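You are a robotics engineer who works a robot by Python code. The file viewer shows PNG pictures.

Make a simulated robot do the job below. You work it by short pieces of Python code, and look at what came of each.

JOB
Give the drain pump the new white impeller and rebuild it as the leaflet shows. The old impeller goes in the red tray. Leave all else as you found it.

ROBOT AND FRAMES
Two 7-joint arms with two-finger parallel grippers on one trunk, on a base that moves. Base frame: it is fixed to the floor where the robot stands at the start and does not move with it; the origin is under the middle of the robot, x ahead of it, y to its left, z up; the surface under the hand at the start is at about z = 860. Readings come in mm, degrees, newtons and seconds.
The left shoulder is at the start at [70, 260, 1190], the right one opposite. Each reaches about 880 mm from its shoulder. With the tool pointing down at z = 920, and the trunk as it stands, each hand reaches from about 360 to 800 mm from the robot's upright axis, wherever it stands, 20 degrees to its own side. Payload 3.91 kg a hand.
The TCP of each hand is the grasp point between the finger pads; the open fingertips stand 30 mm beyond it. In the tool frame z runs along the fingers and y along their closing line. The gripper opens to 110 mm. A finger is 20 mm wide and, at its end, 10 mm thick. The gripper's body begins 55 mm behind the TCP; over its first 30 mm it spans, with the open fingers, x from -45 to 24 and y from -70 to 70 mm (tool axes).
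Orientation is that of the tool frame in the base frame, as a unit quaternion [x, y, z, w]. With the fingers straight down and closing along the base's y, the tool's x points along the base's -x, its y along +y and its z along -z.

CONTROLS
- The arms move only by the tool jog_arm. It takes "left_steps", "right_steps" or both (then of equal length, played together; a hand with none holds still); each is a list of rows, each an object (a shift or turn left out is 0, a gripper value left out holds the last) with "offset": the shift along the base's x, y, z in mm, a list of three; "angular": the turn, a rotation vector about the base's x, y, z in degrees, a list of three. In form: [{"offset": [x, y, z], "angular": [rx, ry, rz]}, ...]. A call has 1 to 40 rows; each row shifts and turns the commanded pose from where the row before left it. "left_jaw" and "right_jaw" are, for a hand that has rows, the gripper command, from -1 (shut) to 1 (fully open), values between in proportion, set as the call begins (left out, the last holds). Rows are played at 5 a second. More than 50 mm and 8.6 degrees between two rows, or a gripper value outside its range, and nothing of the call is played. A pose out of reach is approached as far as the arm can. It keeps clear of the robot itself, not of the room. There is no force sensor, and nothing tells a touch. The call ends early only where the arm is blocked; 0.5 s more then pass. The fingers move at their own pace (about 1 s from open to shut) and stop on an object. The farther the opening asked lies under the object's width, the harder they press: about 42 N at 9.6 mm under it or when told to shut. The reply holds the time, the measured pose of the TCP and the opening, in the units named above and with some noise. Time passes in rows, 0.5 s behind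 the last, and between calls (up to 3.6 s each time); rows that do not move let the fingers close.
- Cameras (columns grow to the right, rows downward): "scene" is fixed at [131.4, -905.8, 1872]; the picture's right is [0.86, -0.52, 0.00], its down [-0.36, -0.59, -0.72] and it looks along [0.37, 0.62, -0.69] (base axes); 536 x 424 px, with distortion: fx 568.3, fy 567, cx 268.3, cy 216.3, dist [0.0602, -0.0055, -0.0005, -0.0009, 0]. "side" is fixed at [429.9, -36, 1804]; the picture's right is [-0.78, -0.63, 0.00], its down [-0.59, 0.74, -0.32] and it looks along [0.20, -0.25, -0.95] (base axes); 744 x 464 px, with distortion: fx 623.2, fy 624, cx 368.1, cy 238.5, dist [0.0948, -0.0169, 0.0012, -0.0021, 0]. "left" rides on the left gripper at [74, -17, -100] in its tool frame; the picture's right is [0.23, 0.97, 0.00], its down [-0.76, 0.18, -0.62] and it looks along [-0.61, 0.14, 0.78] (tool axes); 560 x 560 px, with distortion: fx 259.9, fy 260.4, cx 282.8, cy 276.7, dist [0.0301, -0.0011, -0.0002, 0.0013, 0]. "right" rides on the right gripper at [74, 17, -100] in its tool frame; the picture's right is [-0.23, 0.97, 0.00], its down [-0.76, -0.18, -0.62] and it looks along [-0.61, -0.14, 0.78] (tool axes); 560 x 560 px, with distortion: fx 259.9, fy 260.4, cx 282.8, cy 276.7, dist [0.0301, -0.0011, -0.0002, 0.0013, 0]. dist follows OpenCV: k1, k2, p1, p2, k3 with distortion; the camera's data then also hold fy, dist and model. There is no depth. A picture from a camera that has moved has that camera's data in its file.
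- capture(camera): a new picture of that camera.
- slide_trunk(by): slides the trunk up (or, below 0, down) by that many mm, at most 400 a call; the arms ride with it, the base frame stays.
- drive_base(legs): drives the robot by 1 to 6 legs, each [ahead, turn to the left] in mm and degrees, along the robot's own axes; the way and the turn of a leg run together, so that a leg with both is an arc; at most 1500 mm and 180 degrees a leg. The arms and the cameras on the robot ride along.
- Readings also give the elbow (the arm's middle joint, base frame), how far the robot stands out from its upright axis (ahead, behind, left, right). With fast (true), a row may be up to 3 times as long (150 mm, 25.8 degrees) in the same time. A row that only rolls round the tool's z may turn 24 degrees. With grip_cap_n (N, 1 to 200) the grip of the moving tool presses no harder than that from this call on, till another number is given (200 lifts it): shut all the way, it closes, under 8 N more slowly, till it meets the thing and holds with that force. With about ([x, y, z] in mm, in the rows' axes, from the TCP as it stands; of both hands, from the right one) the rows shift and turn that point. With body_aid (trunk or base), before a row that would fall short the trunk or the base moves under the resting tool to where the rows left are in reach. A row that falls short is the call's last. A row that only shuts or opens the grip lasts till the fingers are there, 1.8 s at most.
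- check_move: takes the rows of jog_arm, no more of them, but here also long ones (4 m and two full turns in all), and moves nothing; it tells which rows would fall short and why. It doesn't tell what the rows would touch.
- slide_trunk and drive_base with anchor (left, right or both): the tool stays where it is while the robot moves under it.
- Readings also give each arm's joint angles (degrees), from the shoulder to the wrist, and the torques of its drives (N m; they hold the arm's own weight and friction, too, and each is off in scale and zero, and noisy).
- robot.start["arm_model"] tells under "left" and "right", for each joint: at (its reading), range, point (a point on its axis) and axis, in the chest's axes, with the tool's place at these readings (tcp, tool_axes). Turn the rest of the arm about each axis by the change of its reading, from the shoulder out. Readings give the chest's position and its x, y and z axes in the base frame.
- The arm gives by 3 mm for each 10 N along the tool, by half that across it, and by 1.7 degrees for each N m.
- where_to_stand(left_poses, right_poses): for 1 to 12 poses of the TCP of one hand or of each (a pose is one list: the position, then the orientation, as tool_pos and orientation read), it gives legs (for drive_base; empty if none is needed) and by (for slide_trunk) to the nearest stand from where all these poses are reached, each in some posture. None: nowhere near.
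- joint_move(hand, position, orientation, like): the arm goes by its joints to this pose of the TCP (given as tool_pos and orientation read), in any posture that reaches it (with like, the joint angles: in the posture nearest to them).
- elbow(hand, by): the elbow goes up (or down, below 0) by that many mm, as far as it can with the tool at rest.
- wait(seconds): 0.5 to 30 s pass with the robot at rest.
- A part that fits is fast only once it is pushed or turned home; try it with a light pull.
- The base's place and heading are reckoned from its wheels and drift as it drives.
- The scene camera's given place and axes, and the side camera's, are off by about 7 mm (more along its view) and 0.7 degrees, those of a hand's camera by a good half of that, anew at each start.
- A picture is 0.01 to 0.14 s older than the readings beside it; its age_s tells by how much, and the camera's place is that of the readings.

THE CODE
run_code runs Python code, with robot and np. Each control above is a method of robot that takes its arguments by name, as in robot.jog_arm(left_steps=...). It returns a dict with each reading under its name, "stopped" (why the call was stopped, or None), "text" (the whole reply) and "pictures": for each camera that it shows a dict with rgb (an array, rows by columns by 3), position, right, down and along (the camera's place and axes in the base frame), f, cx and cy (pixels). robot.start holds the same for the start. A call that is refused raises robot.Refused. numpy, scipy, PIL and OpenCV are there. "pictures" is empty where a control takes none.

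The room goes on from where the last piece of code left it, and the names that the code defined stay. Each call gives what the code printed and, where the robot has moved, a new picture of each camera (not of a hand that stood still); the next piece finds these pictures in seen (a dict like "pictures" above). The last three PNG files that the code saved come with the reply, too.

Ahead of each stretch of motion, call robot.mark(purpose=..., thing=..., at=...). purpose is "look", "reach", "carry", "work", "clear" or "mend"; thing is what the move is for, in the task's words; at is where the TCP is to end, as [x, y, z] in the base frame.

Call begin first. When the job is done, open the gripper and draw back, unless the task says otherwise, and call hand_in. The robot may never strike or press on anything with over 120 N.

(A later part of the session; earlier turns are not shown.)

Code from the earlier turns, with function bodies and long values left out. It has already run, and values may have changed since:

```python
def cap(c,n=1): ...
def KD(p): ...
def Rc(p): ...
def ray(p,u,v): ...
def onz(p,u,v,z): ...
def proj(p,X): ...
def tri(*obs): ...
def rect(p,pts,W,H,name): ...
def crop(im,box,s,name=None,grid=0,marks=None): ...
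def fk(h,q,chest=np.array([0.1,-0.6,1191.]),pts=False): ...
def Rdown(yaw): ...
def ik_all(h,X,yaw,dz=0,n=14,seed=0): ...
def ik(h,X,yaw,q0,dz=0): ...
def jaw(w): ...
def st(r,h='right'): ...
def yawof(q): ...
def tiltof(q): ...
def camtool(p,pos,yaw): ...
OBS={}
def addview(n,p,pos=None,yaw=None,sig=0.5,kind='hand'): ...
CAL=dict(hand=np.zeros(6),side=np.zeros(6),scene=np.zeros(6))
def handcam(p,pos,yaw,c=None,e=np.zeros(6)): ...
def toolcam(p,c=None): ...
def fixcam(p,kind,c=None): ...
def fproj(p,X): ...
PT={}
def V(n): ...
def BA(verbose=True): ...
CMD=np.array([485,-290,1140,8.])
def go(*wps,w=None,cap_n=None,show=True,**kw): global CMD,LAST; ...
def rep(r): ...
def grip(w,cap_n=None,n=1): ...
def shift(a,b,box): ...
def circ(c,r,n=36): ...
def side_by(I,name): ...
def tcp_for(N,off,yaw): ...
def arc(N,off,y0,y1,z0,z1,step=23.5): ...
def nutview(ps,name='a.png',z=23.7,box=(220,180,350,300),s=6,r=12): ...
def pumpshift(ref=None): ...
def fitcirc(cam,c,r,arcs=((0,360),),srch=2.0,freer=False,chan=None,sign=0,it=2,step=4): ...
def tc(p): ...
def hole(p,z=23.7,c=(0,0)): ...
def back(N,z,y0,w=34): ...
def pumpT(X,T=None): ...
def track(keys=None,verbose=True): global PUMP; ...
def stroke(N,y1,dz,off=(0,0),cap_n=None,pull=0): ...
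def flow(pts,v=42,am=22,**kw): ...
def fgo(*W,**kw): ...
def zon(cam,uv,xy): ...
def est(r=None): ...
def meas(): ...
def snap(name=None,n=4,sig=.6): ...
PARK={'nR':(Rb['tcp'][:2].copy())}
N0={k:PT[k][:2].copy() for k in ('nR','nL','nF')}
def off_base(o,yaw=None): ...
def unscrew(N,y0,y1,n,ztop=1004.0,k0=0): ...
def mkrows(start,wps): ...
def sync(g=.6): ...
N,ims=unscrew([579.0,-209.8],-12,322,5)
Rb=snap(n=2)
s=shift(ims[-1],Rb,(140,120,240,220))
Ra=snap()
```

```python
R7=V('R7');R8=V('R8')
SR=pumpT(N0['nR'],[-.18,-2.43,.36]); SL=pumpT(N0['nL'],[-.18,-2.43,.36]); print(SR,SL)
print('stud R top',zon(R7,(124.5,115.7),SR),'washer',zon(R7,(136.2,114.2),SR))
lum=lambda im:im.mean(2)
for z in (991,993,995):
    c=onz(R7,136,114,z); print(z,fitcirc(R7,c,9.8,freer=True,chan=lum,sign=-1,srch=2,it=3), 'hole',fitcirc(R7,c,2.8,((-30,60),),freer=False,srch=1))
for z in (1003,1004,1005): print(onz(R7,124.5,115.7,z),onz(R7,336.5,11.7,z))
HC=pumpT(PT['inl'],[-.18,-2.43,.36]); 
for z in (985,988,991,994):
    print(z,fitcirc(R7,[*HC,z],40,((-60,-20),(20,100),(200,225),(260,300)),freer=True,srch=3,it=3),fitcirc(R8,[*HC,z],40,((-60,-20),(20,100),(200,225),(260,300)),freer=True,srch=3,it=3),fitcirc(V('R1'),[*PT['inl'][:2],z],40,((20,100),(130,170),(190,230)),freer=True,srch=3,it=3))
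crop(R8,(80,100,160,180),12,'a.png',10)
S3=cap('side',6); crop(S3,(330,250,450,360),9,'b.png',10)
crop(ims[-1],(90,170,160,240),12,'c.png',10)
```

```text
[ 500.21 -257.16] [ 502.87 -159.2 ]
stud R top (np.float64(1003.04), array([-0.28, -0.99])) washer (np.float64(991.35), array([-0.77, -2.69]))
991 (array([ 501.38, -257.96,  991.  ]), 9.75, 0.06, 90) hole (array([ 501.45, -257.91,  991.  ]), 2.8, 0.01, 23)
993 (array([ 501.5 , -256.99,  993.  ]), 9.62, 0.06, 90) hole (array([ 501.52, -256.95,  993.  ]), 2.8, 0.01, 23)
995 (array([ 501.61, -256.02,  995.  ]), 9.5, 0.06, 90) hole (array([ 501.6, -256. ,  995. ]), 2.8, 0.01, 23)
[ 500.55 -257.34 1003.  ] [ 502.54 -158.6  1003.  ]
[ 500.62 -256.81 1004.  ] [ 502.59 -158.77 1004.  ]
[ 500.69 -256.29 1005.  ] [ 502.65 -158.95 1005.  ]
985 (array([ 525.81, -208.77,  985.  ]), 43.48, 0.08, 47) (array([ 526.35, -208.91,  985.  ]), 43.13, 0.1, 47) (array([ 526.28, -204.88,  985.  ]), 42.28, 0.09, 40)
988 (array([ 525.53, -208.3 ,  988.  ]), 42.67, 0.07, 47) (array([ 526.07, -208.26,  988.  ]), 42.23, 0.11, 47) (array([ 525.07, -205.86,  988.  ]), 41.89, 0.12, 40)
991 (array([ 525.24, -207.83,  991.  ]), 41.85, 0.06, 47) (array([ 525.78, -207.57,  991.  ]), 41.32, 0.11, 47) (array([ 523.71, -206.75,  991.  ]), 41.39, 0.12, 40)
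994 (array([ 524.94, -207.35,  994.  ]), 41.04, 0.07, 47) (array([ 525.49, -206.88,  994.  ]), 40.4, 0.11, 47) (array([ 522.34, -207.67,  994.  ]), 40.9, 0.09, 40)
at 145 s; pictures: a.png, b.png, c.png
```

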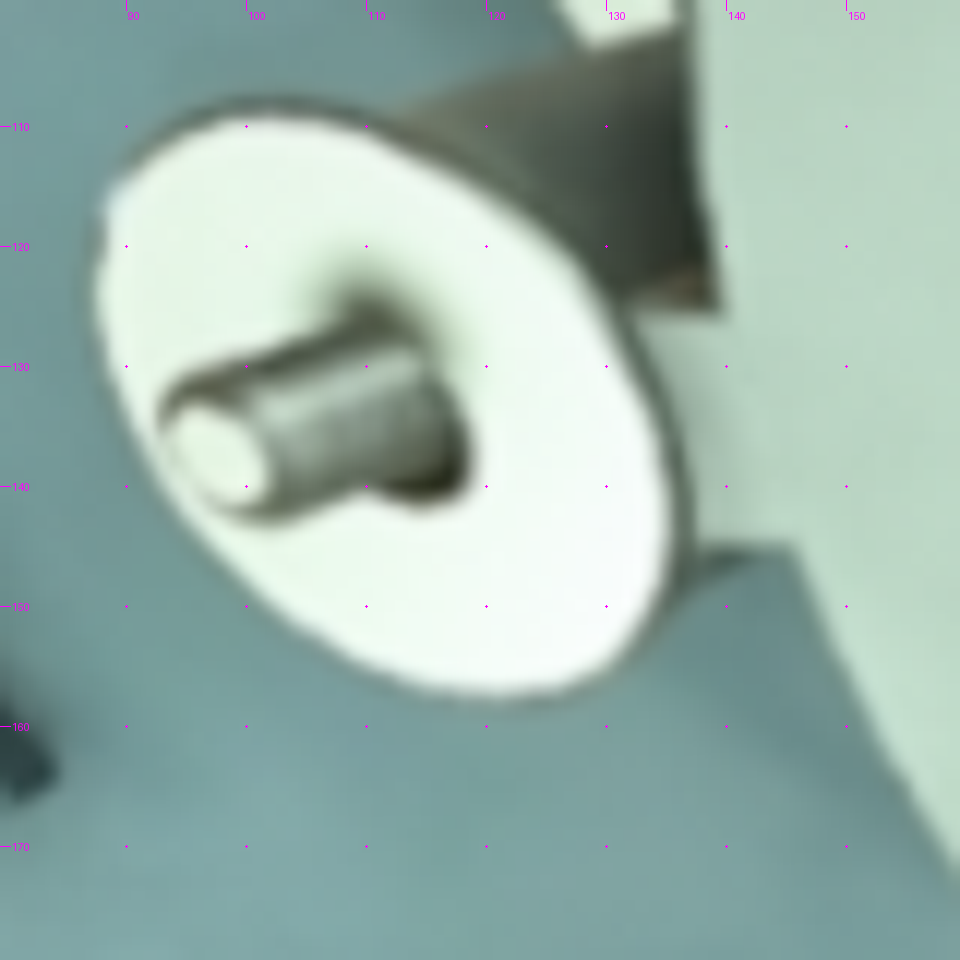

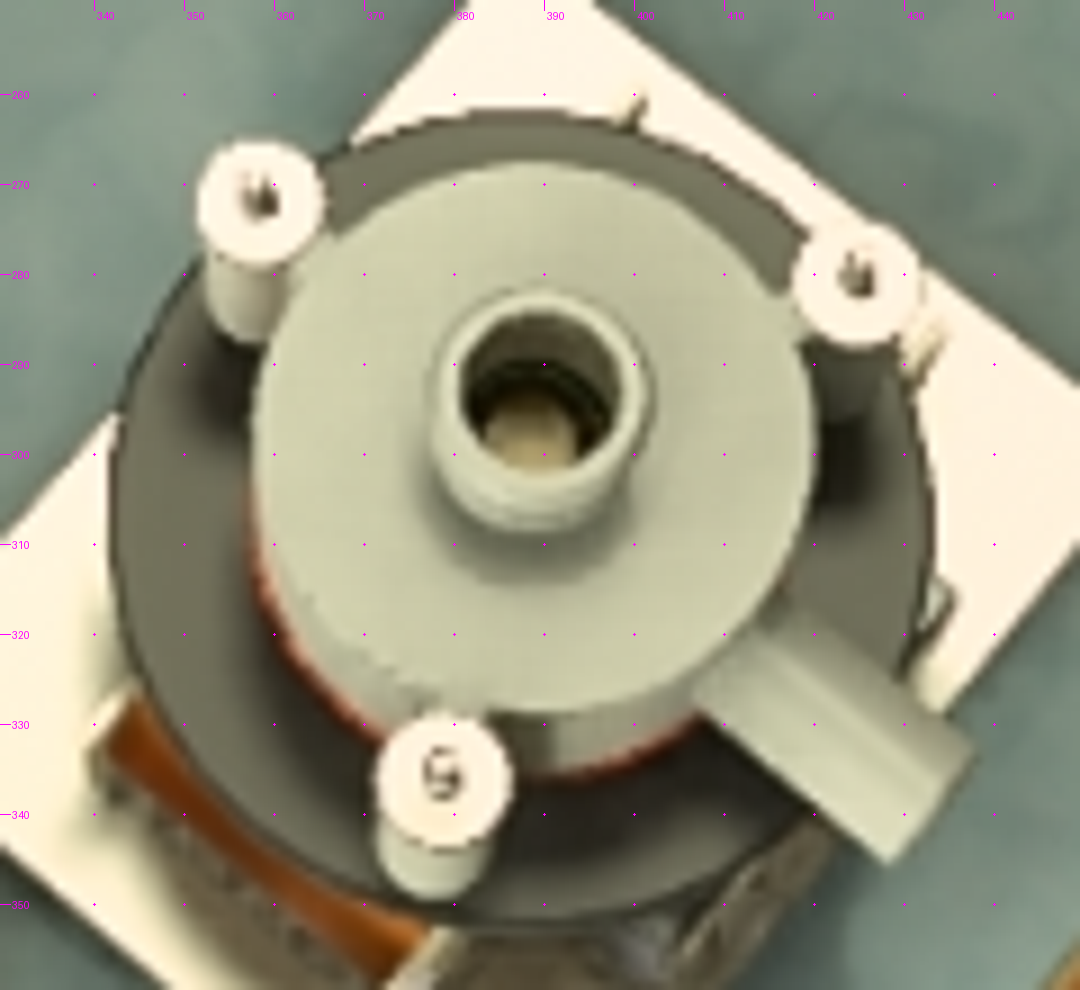

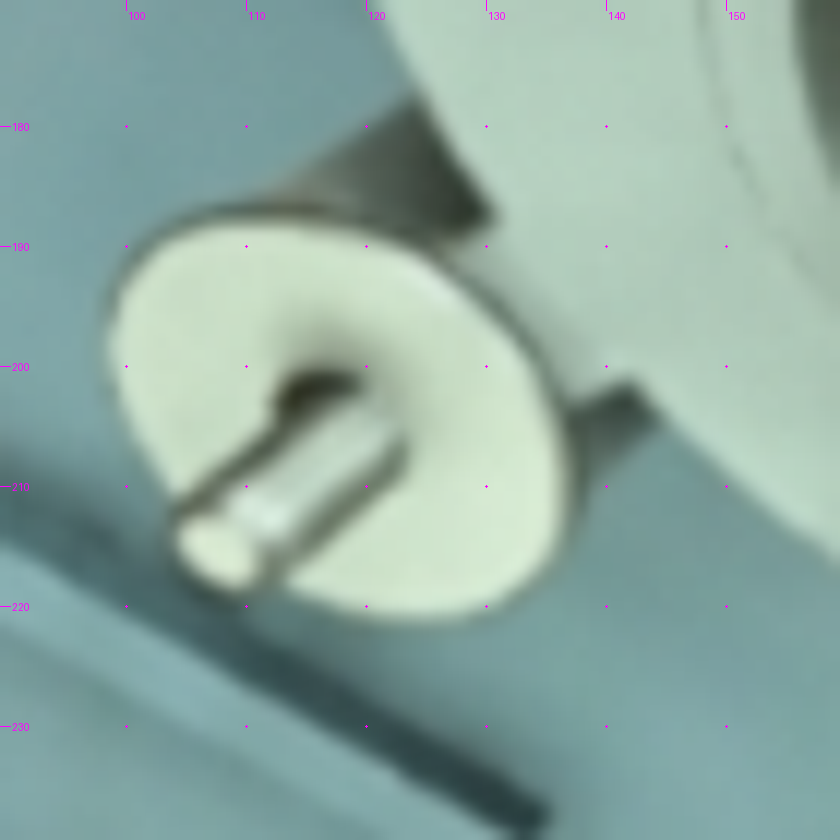

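```python
robot.mark(purpose='clear',thing='far thumb nut',at=[540,-475,945])
Ra=snap(n=2); grip(34); Rb=snap(n=2); print(hole(Ra),hole(Rb)); PARK['nF']=Rb['tcp'][:2].copy()
N=pumpT(N0['nR']); print(N)
robot.mark(purpose='reach',thing='right washer',at=[*N,1018])
fgo(*flow([(540,-475,950,181),(530,-420,1030,200),(507,-300,1080,230),(N[0],N[1]-2,1072,238),(N[0],N[1],1050,238)]),(*N,1036,238,7),w=32)
Ra=snap(); print(Ra['tcp']); z=Ra['tcp'][2]-991.7
def wview(p,name='a.png',zw=991.7,zs=1004,box=(230,185,330,285),s=10):
    z=p['tcp'][2]; T=tc(p)
    crop(p,box,s,name,10,marks=fproj(T,np.r_[circ([0,0,z-zw],10),[[0,0,z-zw]],circ([0,0,z-zs],2.2,12)]))
wview(Ra); print(fitcirc(tc(Ra),[0,0,z],9.8,srch=2.5,it=3),fitcirc(tc(Ra),[0,0,Ra['tcp'][2]-1004],1.7,srch=1.5,it=3,freer=True))
```

```text
t 146.1 cmd [ 539.98 -474.98  906.49  180.  ] err [ 1.02 -0.42 -0.49] fk [-0.1 -1.4  0.5] dyaw 0.11 tilt [ 0.   -0.11] open 34.0 q7 -56.9 tq [15.85 -3.68  6.38 -1.87 -0.01 -0.08  0.09] ch 1191.3
(array([ 1.01,  0.18, 23.7 ]), 2.91, 0.06, 90) (array([ 0.66, -0.09, 23.7 ]), 2.9, 0.04, 90)
[ 500.6  -257.01]
t 149.0 cmd [ 500.58 -256.98 1035.99  238.  ] err [ 1.02 -0.12 -0.99] fk [ 0.   1.1 -0.3] dyaw 0.15 tilt [0.2  0.11] open 31.4 q7 -73.9 tq [15.58 -1.67  5.56 -2.09 -0.06 -0.15 -0.03] ch 1188.8
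[ 500.96 -256.46 1035.2 ]
(array([ 0.65,  0.44, 43.5 ]), 9.8, 0.14, 90) (array([ 0.08,  0.44, 31.2 ]), 2.26, 0.25, 90)
at 149 s; pictures: scene, right, side, a.png
```

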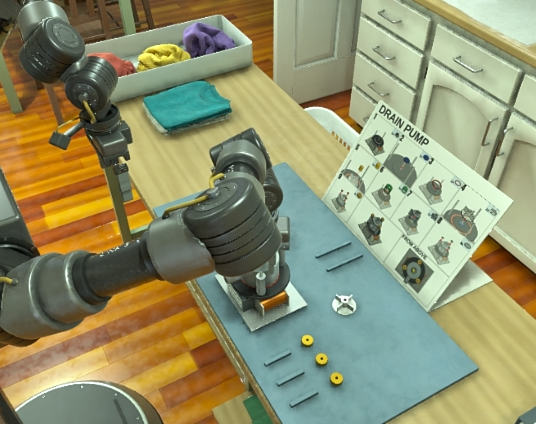

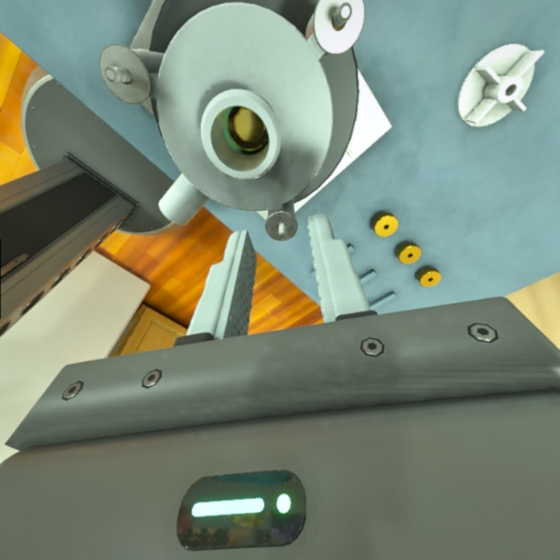

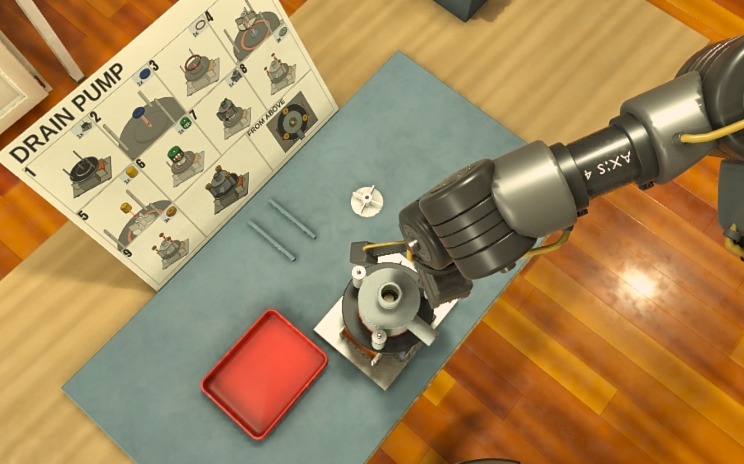

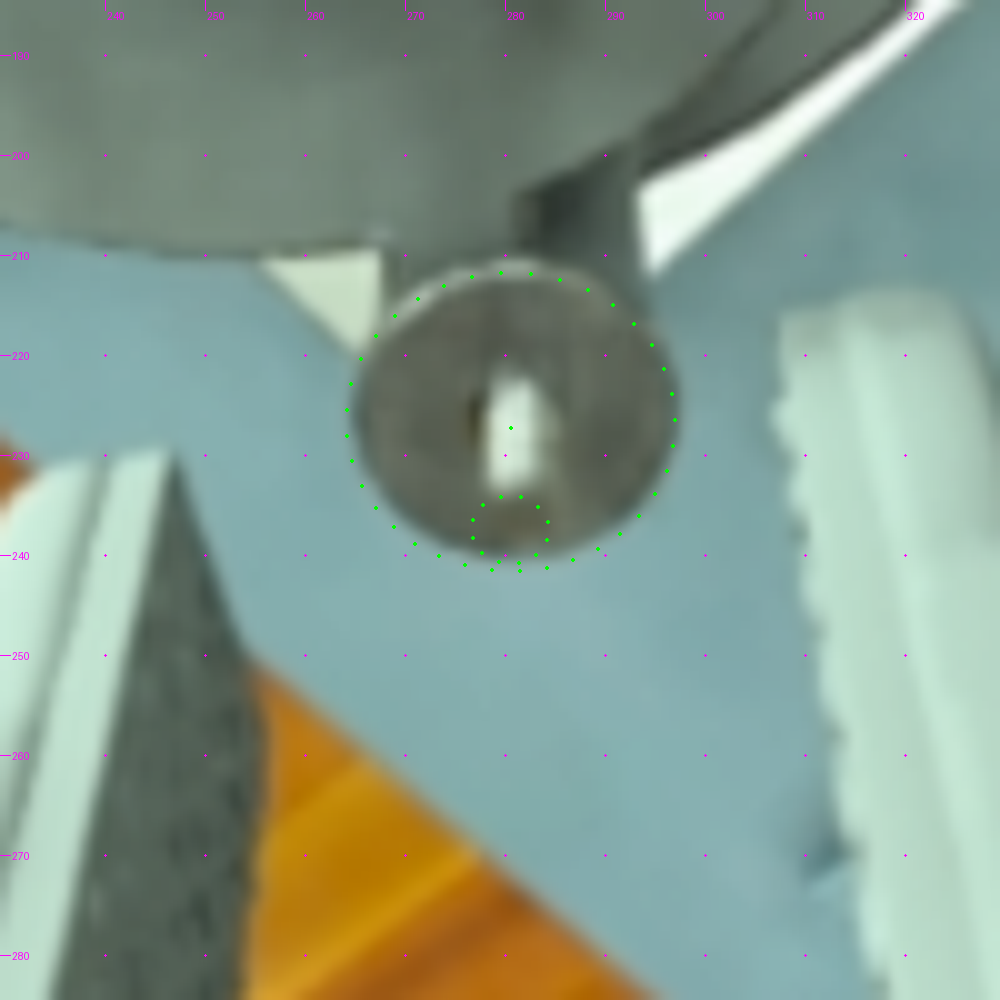

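```python
R9=Ra; addview('R9',cap('right',6),Ra['tcp'],Ra['yaw'],.6)
SL=pumpT(N0['nL']); SF=pumpT(N0['nF'])
for z in (989,991,993):
    a=fitcirc(R9,onz(R9,125,74,z),9.8,freer=True,srch=2,it=3); b=fitcirc(R7,onz(R7,332,20,z),9.8,((-100,100),),freer=True,srch=2,it=3)
    c=fitcirc(R9,onz(R9,338,22,z),9.8,freer=True,srch=2,it=3,chan=lum,sign=-1); d=fitcirc(R9,[*N,z],9.8,freer=True,srch=2,it=3); e=fitcirc(R7,onz(R7,136,114,z),9.8,freer=True,chan=lum,sign=-1,srch=2,it=3)
    print(z,'L',a[:2],b[:2],'R',d[:2],e[:2],'F',c[:2])
go((*(N+off_base([.3,.3])),1026,238,10),(*(N+off_base([.3,.3])),1018.2,238,8))
Ra=snap(); print(Ra['tcp']); wview(Ra); print(fitcirc(tc(Ra),[0,0,Ra['tcp'][2]-991.5],9.8,srch=2.5,it=3,freer=True))
crop(cap('scene',6),(235,245,295,305),14,'b.png',10)
```

```text
989 L (array([ 503.21, -158.6 ,  989.  ]), 9.83) (array([ 503.3, -157.9,  989. ]), 10.14) R (array([ 500.77, -257.03,  989.  ]), 10.15) (array([ 501.27, -258.93,  989.  ]), 9.88) F (array([ 579.81, -210.  ,  989.  ]), 9.63)
991 L (array([ 503.91, -159.23,  991.  ]), 9.69) (array([ 503.38, -158.23,  991.  ]), 10.01) R (array([ 501.5 , -256.31,  991.  ]), 10.01) (array([ 501.38, -257.96,  991.  ]), 9.75) F (array([ 579.46, -209.92,  991.  ]), 9.5)
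993 L (array([ 504.61, -159.85,  993.  ]), 9.56) (array([ 503.46, -158.56,  993.  ]), 9.89) R (array([ 502.23, -255.58,  993.  ]), 9.87) (array([ 501.5 , -256.99,  993.  ]), 9.62) F (array([ 579.11, -209.84,  993.  ]), 9.37)
t 149.8 cmd [ 500.98 -256.88 1018.19  238.  ] err [ 0.12  0.38 -0.29] fk [-0.3  0.9 -0. ] dyaw 0.15 tilt [ 0.16 -0.04] open 31.4 q7 -73.4 tq [16.12 -1.91  5.77 -3.17  0.13 -0.14 -0.01] ch 1188.8
[ 500.99 -256.59 1017.99]
(array([ 0.98,  0.  , 26.49]), 10.0, 0.05, 90)
at 150 s; pictures: scene, right, side, a.png, b.png
```

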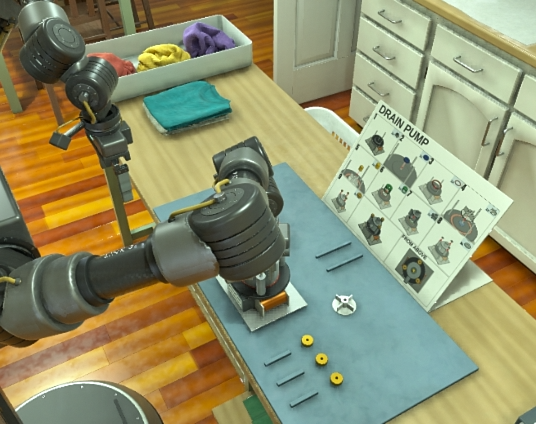

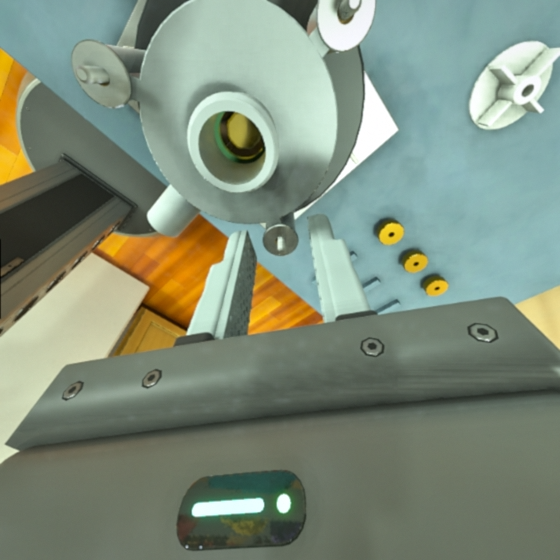

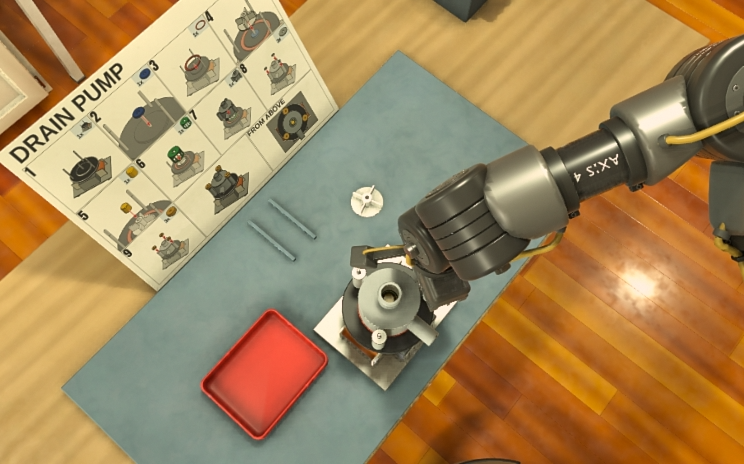

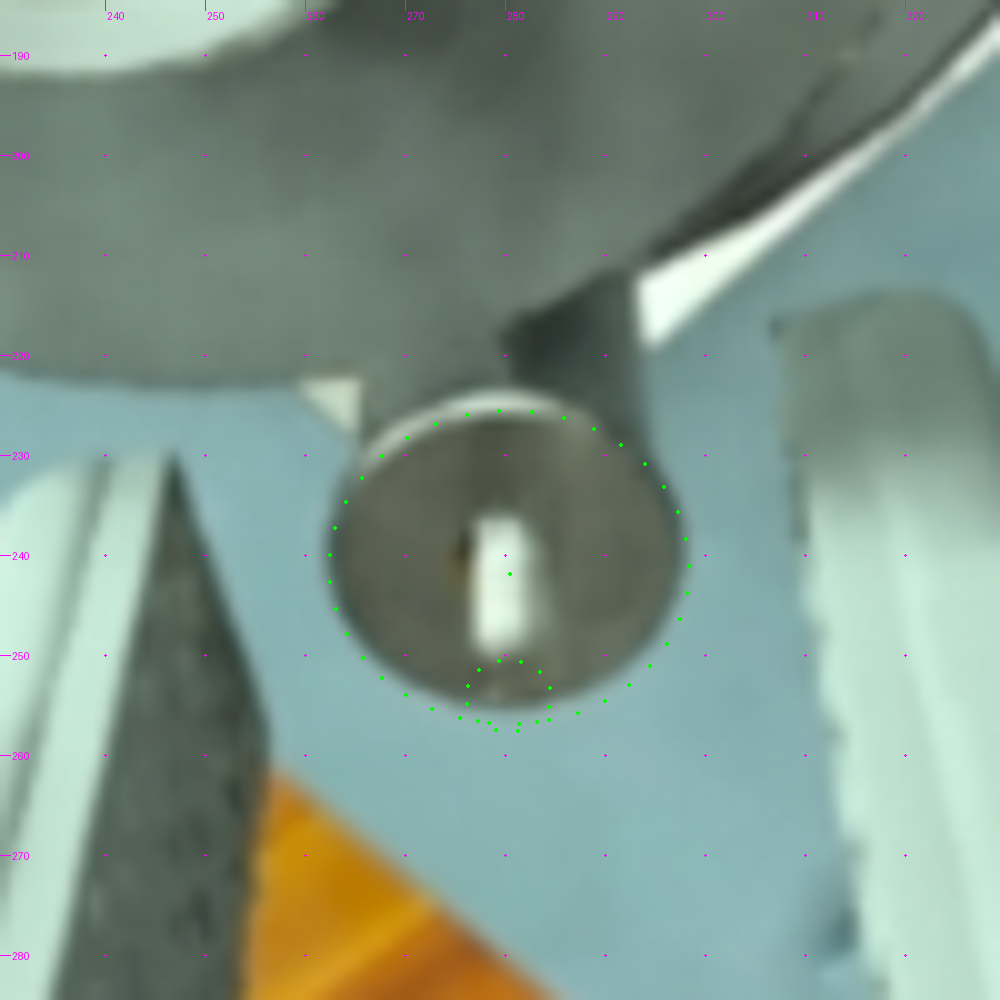

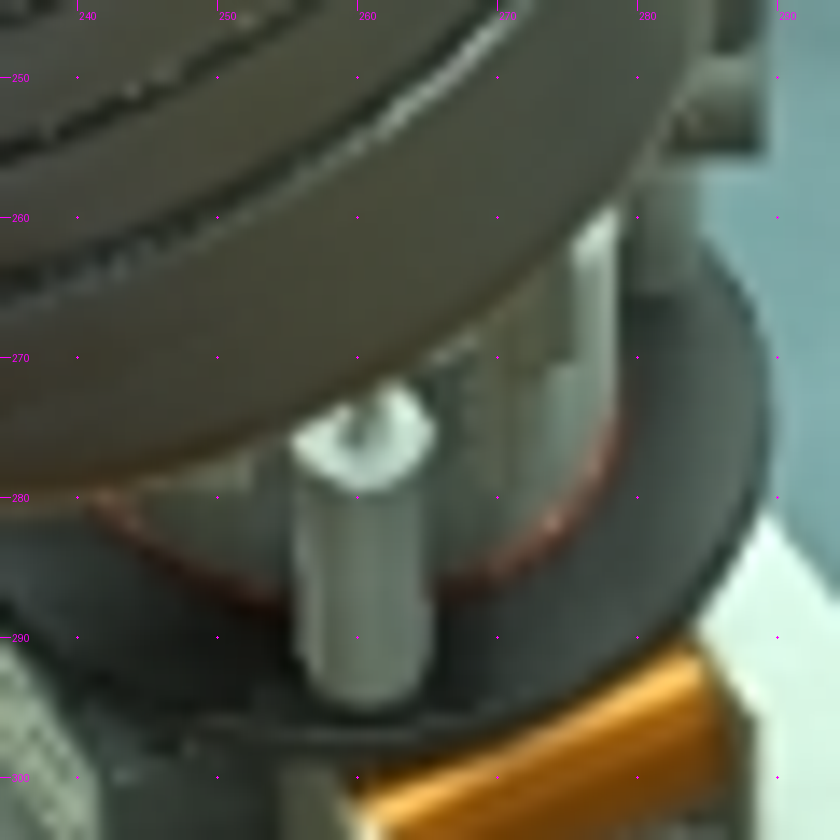

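```python
go((*(CMD[:2]+off_base([.3,0])),1016.7,238))
grip(0,cap_n=10)
Ra=snap(); print(Ra['tcp']); wview(Ra,zw=990.5)
robot.mark(purpose='carry',thing='right washer, to the first rib',at=[469,-375,906])
go((*CMD[:2],1021,238,3))
Rb=snap(); wview(Rb,'b.png',zw=Rb['tcp'][2]-26.3)
```

```text
t 150.4 cmd [ 501.18 -256.58 1016.69  238.  ] err [-0.68  1.08 -1.69] fk [-0.6  1.3 -0.2] dyaw 0.15 tilt [0.2  0.11] open 31.4 q7 -73.3 tq [16.01 -2.18  6.48 -2.01  0.08 -0.17  0.06] ch 1188.8
t 151.7 cmd [ 501.18 -256.58 1016.69  238.  ] err [-0.18  0.68 -1.29] fk [-0.6  0.6 -0. ] dyaw 0.15 tilt [0.2  0.11] open 18.7 q7 -73.5 tq [16.08 -1.9   5.72 -2.76  0.   -0.13  0.  ] ch 1188.8
[ 500.68 -256.33 1016.43]
t 152.5 cmd [ 501.18 -256.58 1020.99  238.  ] err [ 0.12  0.88 -0.49] fk [-0.5  0.8 -0.3] dyaw 0.15 tilt [0.2  0.11] open 18.4 q7 -73.6 tq [16.61 -2.04  5.71 -2.68 -0.16 -0.05 -0.08] ch 1188.8
at 153 s; pictures: scene, right, side, a.png, b.png
```

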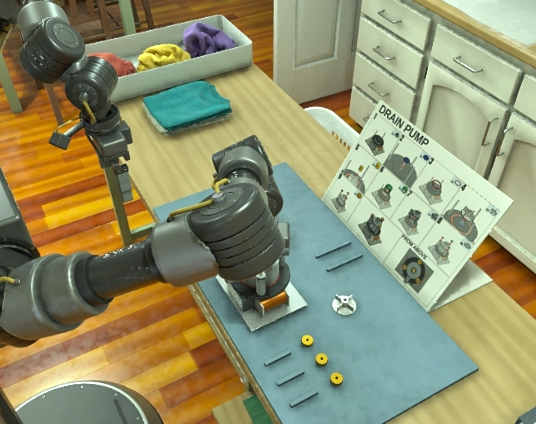

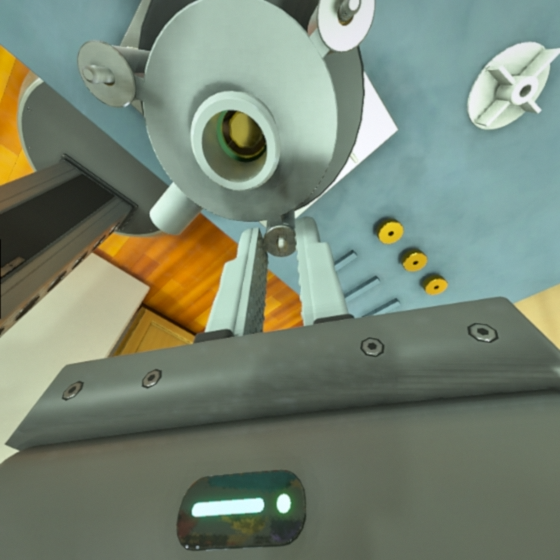

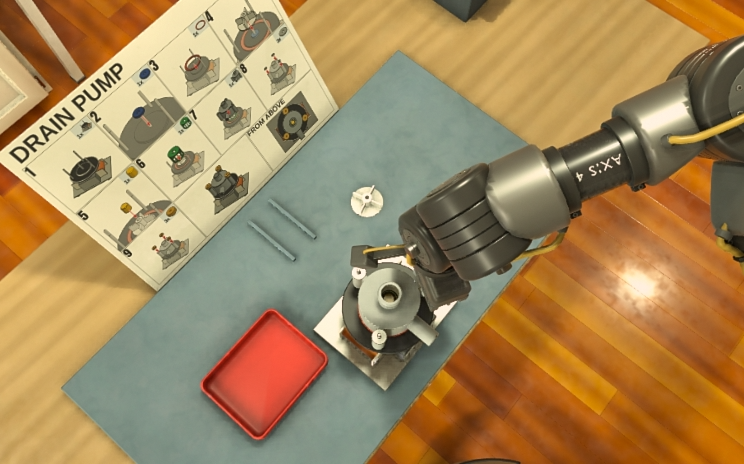

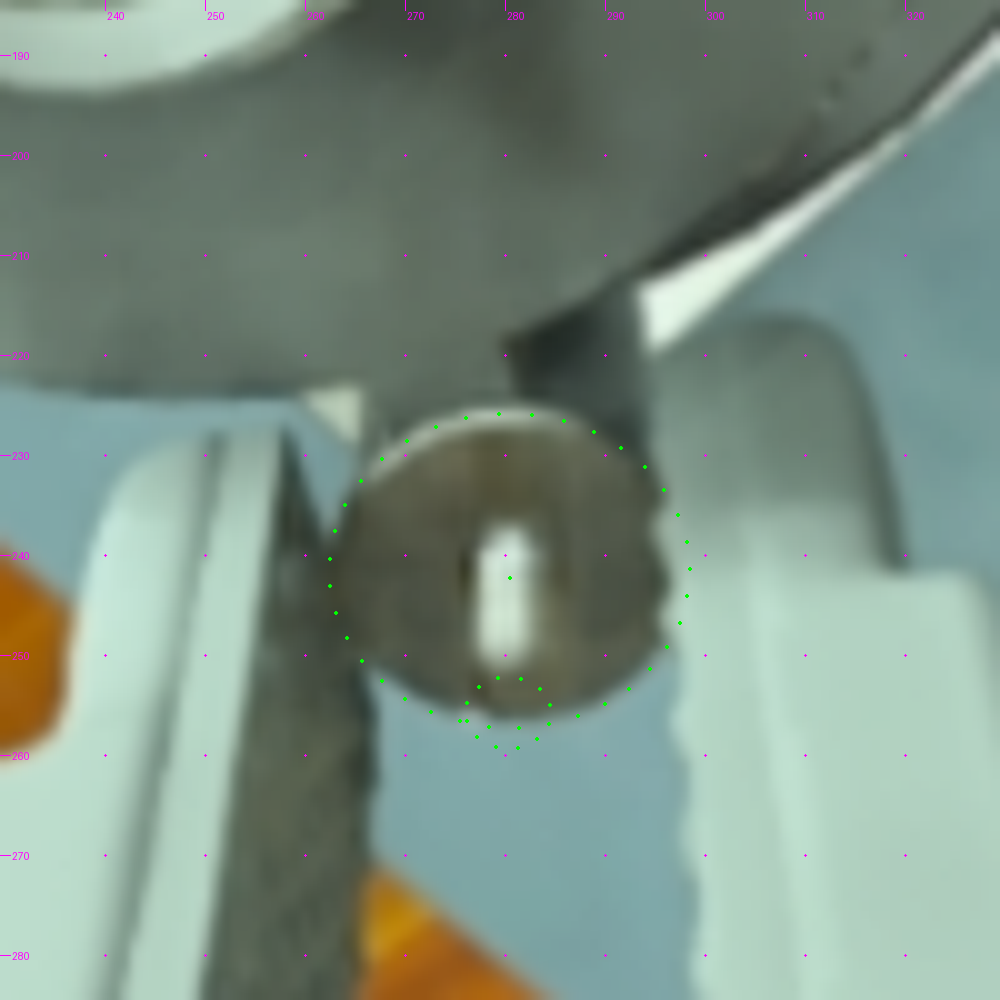

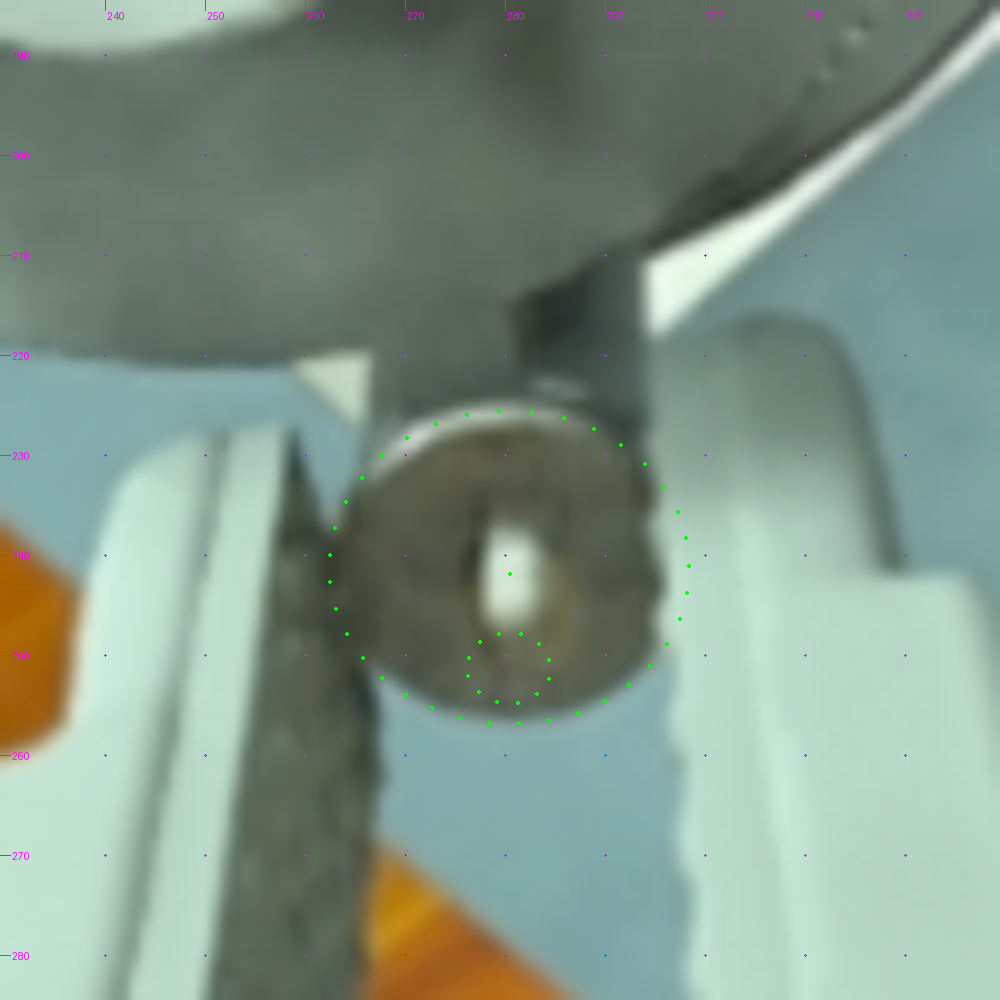

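```python
RIB=[(PT[f'r{i}n']+PT[f'r{i}f'])/2 for i in (1,2,3)]; print(RIB)
def to_rib(i,via):
    r=RIB[i]
    fgo((*CMD[:2],1036,CMD[3],8),(*CMD[:2],1050,CMD[3],15))
    fgo(*flow(via+[(r[0],r[1],965,177.5),(r[0],r[1],926,177.5)]),(r[0],r[1],912,177.5,7))
    p=snap(); print(p['tcp'])
    r0,r1=PT[f'r{i+1}n'],PT[f'r{i+1}f']; L=np.array([r0+(r1-r0)*t for t in np.linspace(0,1,12)])
    crop(p,(220,170,340,310),8,'a.png',10,marks=np.r_[fproj(p,L+[0,3.5,0]),fproj(p,L-[0,3.5,0]),fproj(tc(p),circ([0,0,26.3],10))])
    return p
p=to_rib(0,[(494,-290,1062,225),(474,-360,1020,190)])
```

```text
[array([ 469.38, -374.81,  876.6 ]), array([ 467.8 , -424.73,  876.59]), array([ 466.22, -474.7 ,  876.58])]
t 153.7 cmd [ 501.18 -256.58 1049.99  238.  ] err [-1.88 -0.02  0.61] fk [-2.1  0.1  0.3] dyaw 0.15 tilt [0.04 0.16] open 18.4 q7 -74.3 tq [15.76 -2.61  5.94 -2.92  0.02 -0.07  0.01] ch 1188.8
t 156.0 cmd [ 469.38 -374.78  911.99  177.5 ] err [-0.58 -0.22 -0.99] fk [-0.  -0.2  0.8] dyaw 0.09 tilt [ 0.11 -0.35] open 18.4 q7 -27.9 tq [14.27 -3.11  5.95 -0.83  0.02 -0.17  0.03] ch 1191.6
[ 469.18 -374.65  912.14]
at 156 s; pictures: scene, right, side, a.png
```

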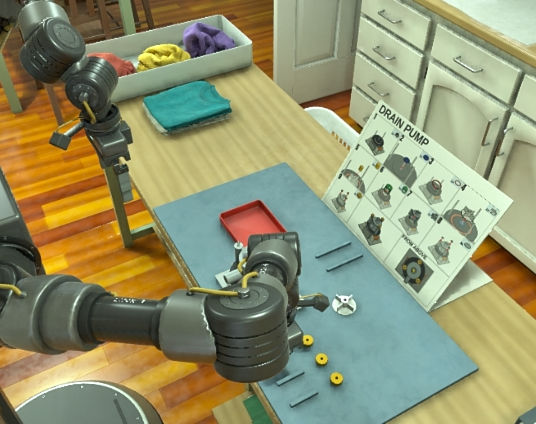

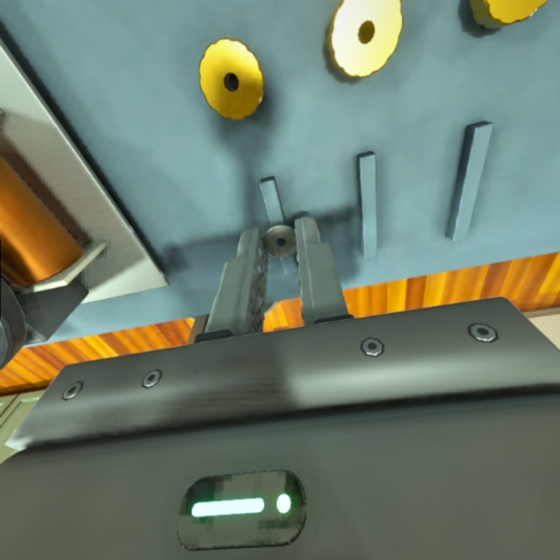

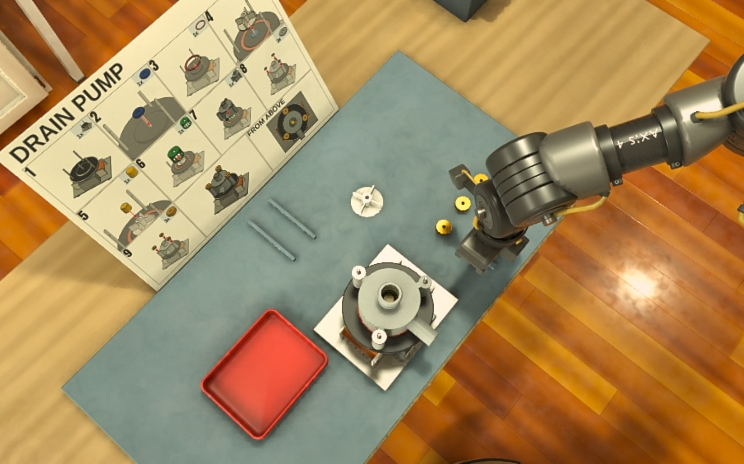

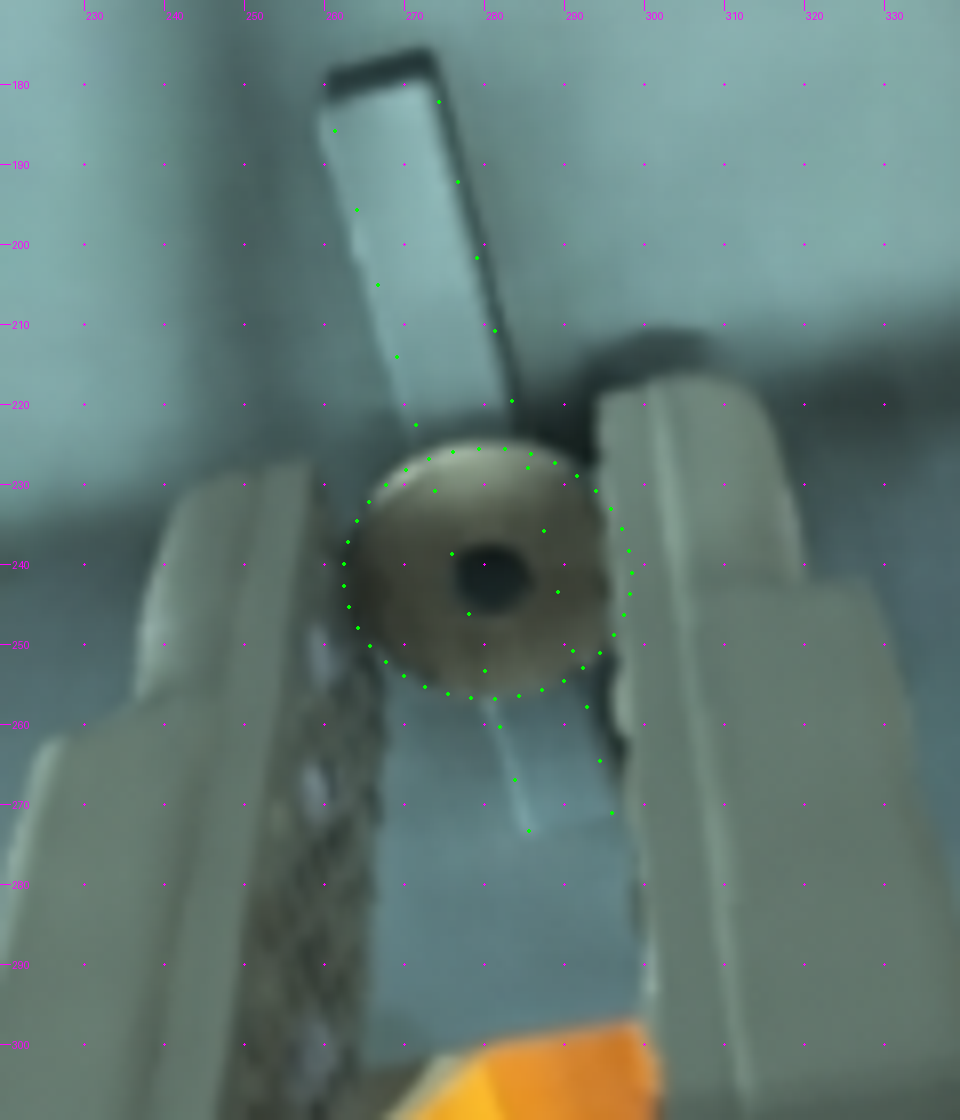

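```python
addview('R10',cap('right',6),p['tcp'],p['yaw'],.6)
crop(p,(340,110,510,270),7,'b.png',10,marks=fproj(p,np.array([PT[k] for k in PT if k[0]=='r'])))
go((469.3,-374.8,905,177.5,4)); Ra=snap(); 
robot.mark(purpose='clear',thing='right washer',at=[469,-375,945])
grip(32); Rb=snap(); print(Ra['tcp'],Rb['tcp'])
side_by([crop(q,(230,185,330,285),8,None,10,marks=fproj(tc(q),circ([0,0,26.3],10))) for q in (Ra,Rb)],'a.png')
```

```text
t 156.8 cmd [ 469.28 -374.78  904.99  177.5 ] err [ 0.42 -1.02  0.91] fk [ 0.7 -1.  -0.9] dyaw 0.09 tilt [ 0.11 -0.23] open 18.4 q7 -28.3 tq [14.66 -3.47  5.97 -0.14 -0.07 -0.16  0.08] ch 1185.7
t 157.4 cmd [ 469.28 -374.78  904.99  177.5 ] err [ 0.62 -1.12  0.71] fk [ 0.8 -1.1 -0.7] dyaw 0.09 tilt [ 0.11 -0.23] open 32.3 q7 -28.3 tq [14.86 -2.58  6.26 -1.07  0.01 -0.18  0.08] ch 1185.9
[ 469.82 -375.19  905.34] [ 469.95 -375.29  905.27]
at 157 s; pictures: scene, right, side, b.png, a.png
```

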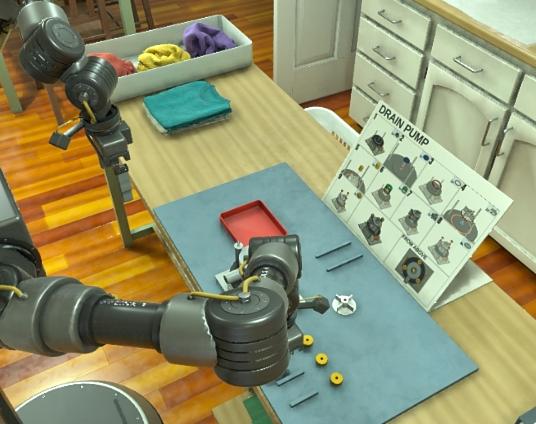

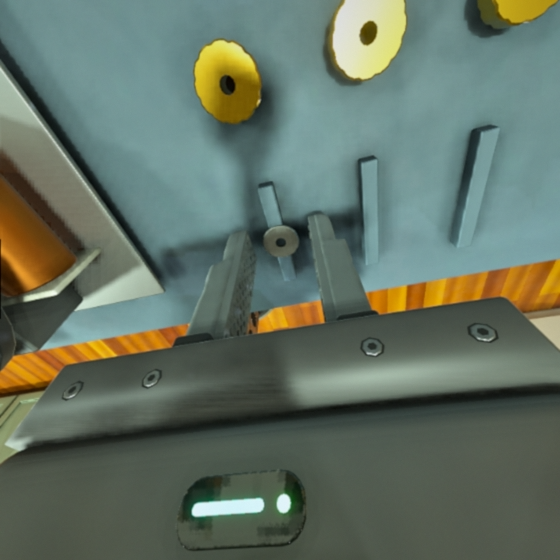

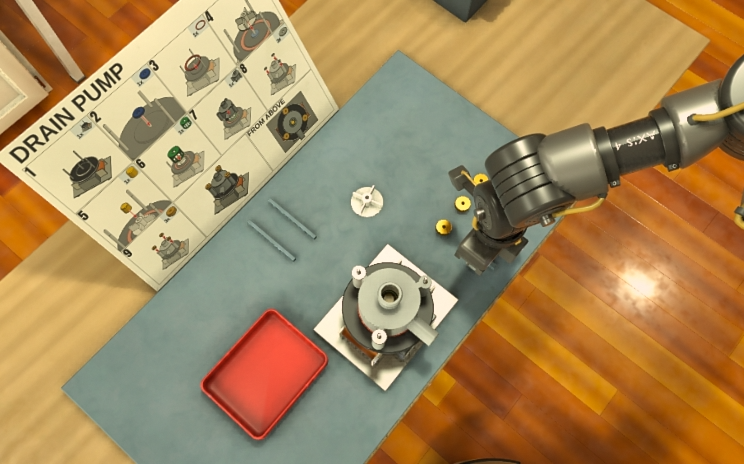

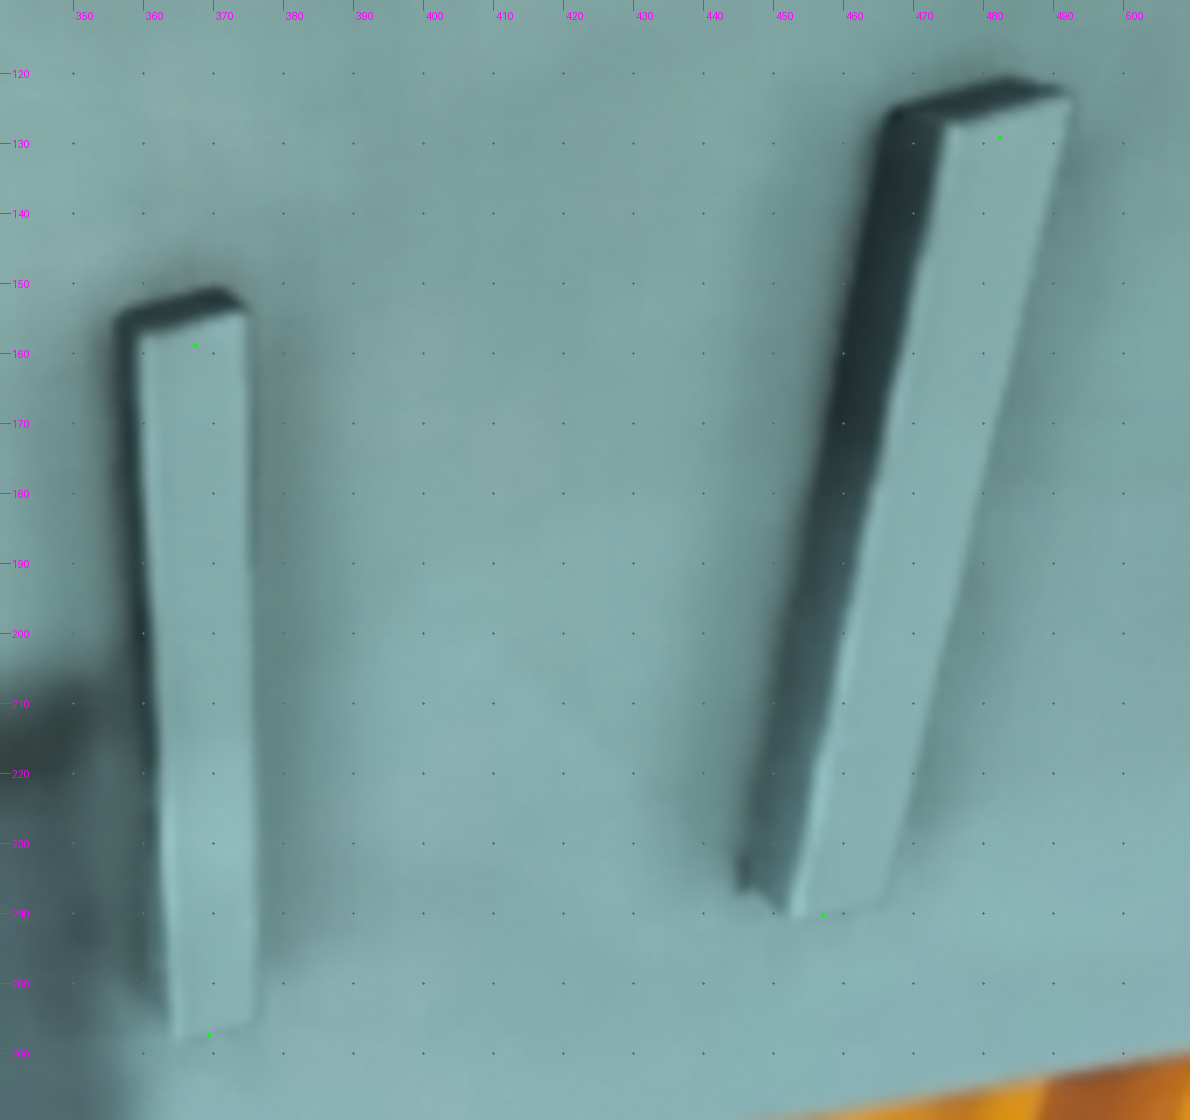

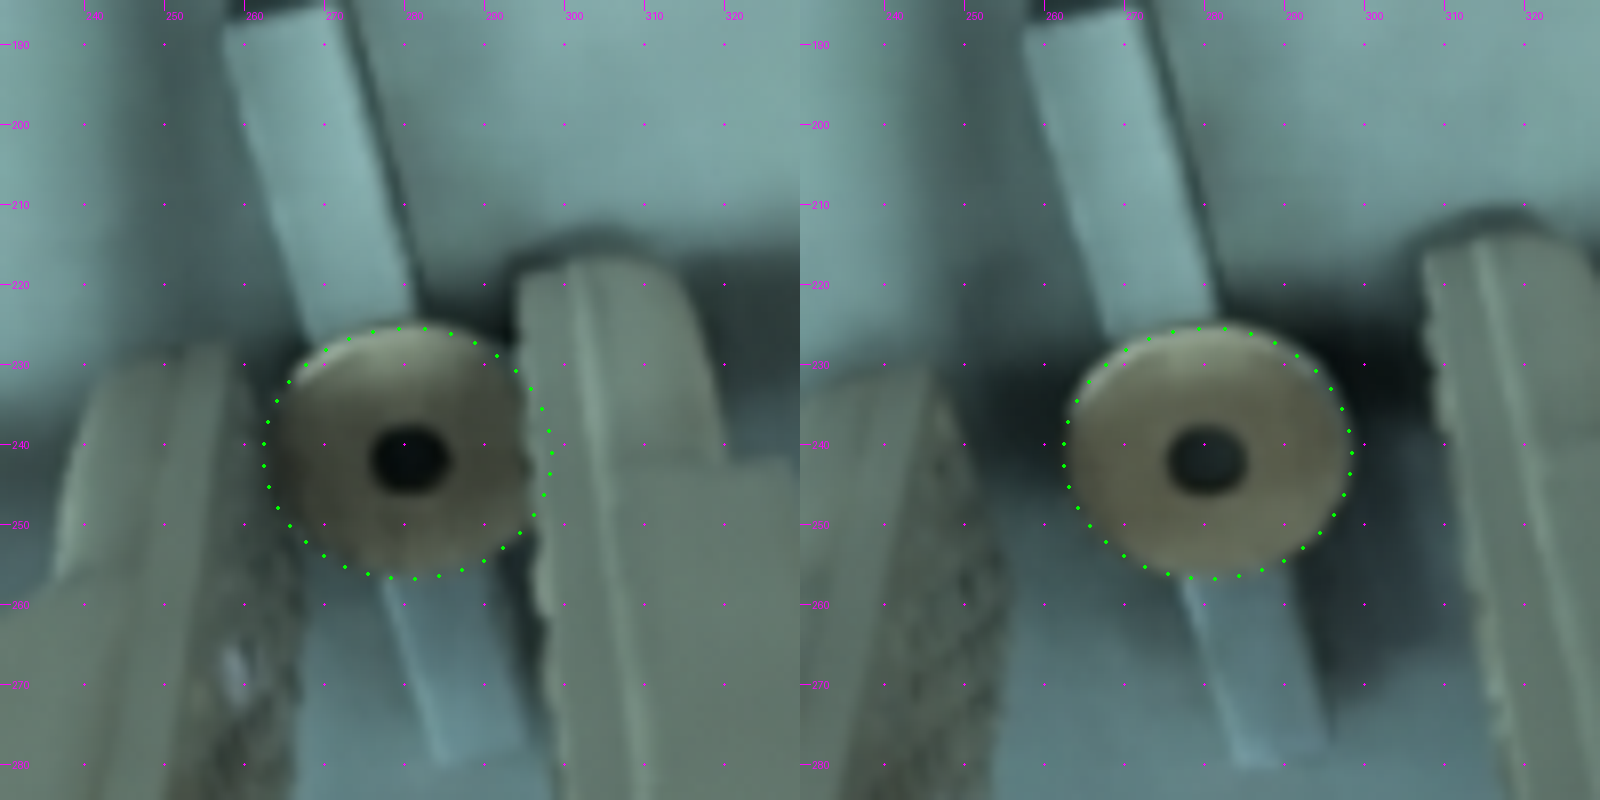

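```python
WPARK={0:Rb['tcp'].copy()}
OBS['R10'].update(r1f=(265.8,181.2,.6),r1n=(290.7,272.5,.8),r2f=(367,155.7,.6),r2n=(370,257,.7),r3f=(483.7,124.7,.7),r3n=(459.3,239.8,.7))
BA(False); print(CAL['hand'],PT['r1f'],PT['r2f'],PT['r3f'],PT['nR'],PT['nL'],PT['nF']); RIB=[(PT[f'r{i}n']+PT[f'r{i}f'])/2 for i in (1,2,3)]
track()
def wfit(p,zw=990.7):
    f=fitcirc(tc(p),[0,0,p['tcp'][2]-zw],9.9,((80,280),),srch=2.5,it=3); print('washer',f,p['tcp'],p['tcp'][:2]+off_base(f[0])); return f
N=np.array([503.5,-158.9])
robot.mark(purpose='reach',thing='left washer',at=[*N,1017])
fgo(*flow([(469.3,-374.8,950,177),(474,-355,1040,165),(494,-240,1085,132),(N[0],N[1]-3,1072,118),(N[0],N[1],1050,118)]),(*N,1034,118,8),w=32)
Ra=snap(); f=wfit(Ra); wview(Ra,zw=990.7)
```

```text
[-1.92  0.64  1.   -0.17  0.21 -0.23] [ 499.16 -375.94  877.1 ] [ 497.65 -425.81  877.1 ] [ 496.05 -475.64  877.08] [ 500.39 -254.54 1004.17] [ 503.52 -156.75 1004.16] [ 578.93 -208.32 1004.15]
pump [-0.01 -2.24  0.49] ['pfl', 'pnl', 'pfr', 'pnr'] res 0.19
t 160.2 cmd [ 503.48 -158.88 1033.99  118.  ] err [-0.28  0.78  1.91] fk [-2.1  1.1  0.9] dyaw 0.15 tilt [0.06 0.1 ] open 32.3 q7 56.7 tq [16.6   0.33  5.91 -3.24  0.07 -0.12  0.  ] ch 1190.1
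washer (array([ 2.57,  0.38, 45.06]), 9.9, 0.16, 50) [ 502.84 -158.21 1035.76] [ 503.72 -160.65]
at 160 s; pictures: scene, right, side, a.png
```

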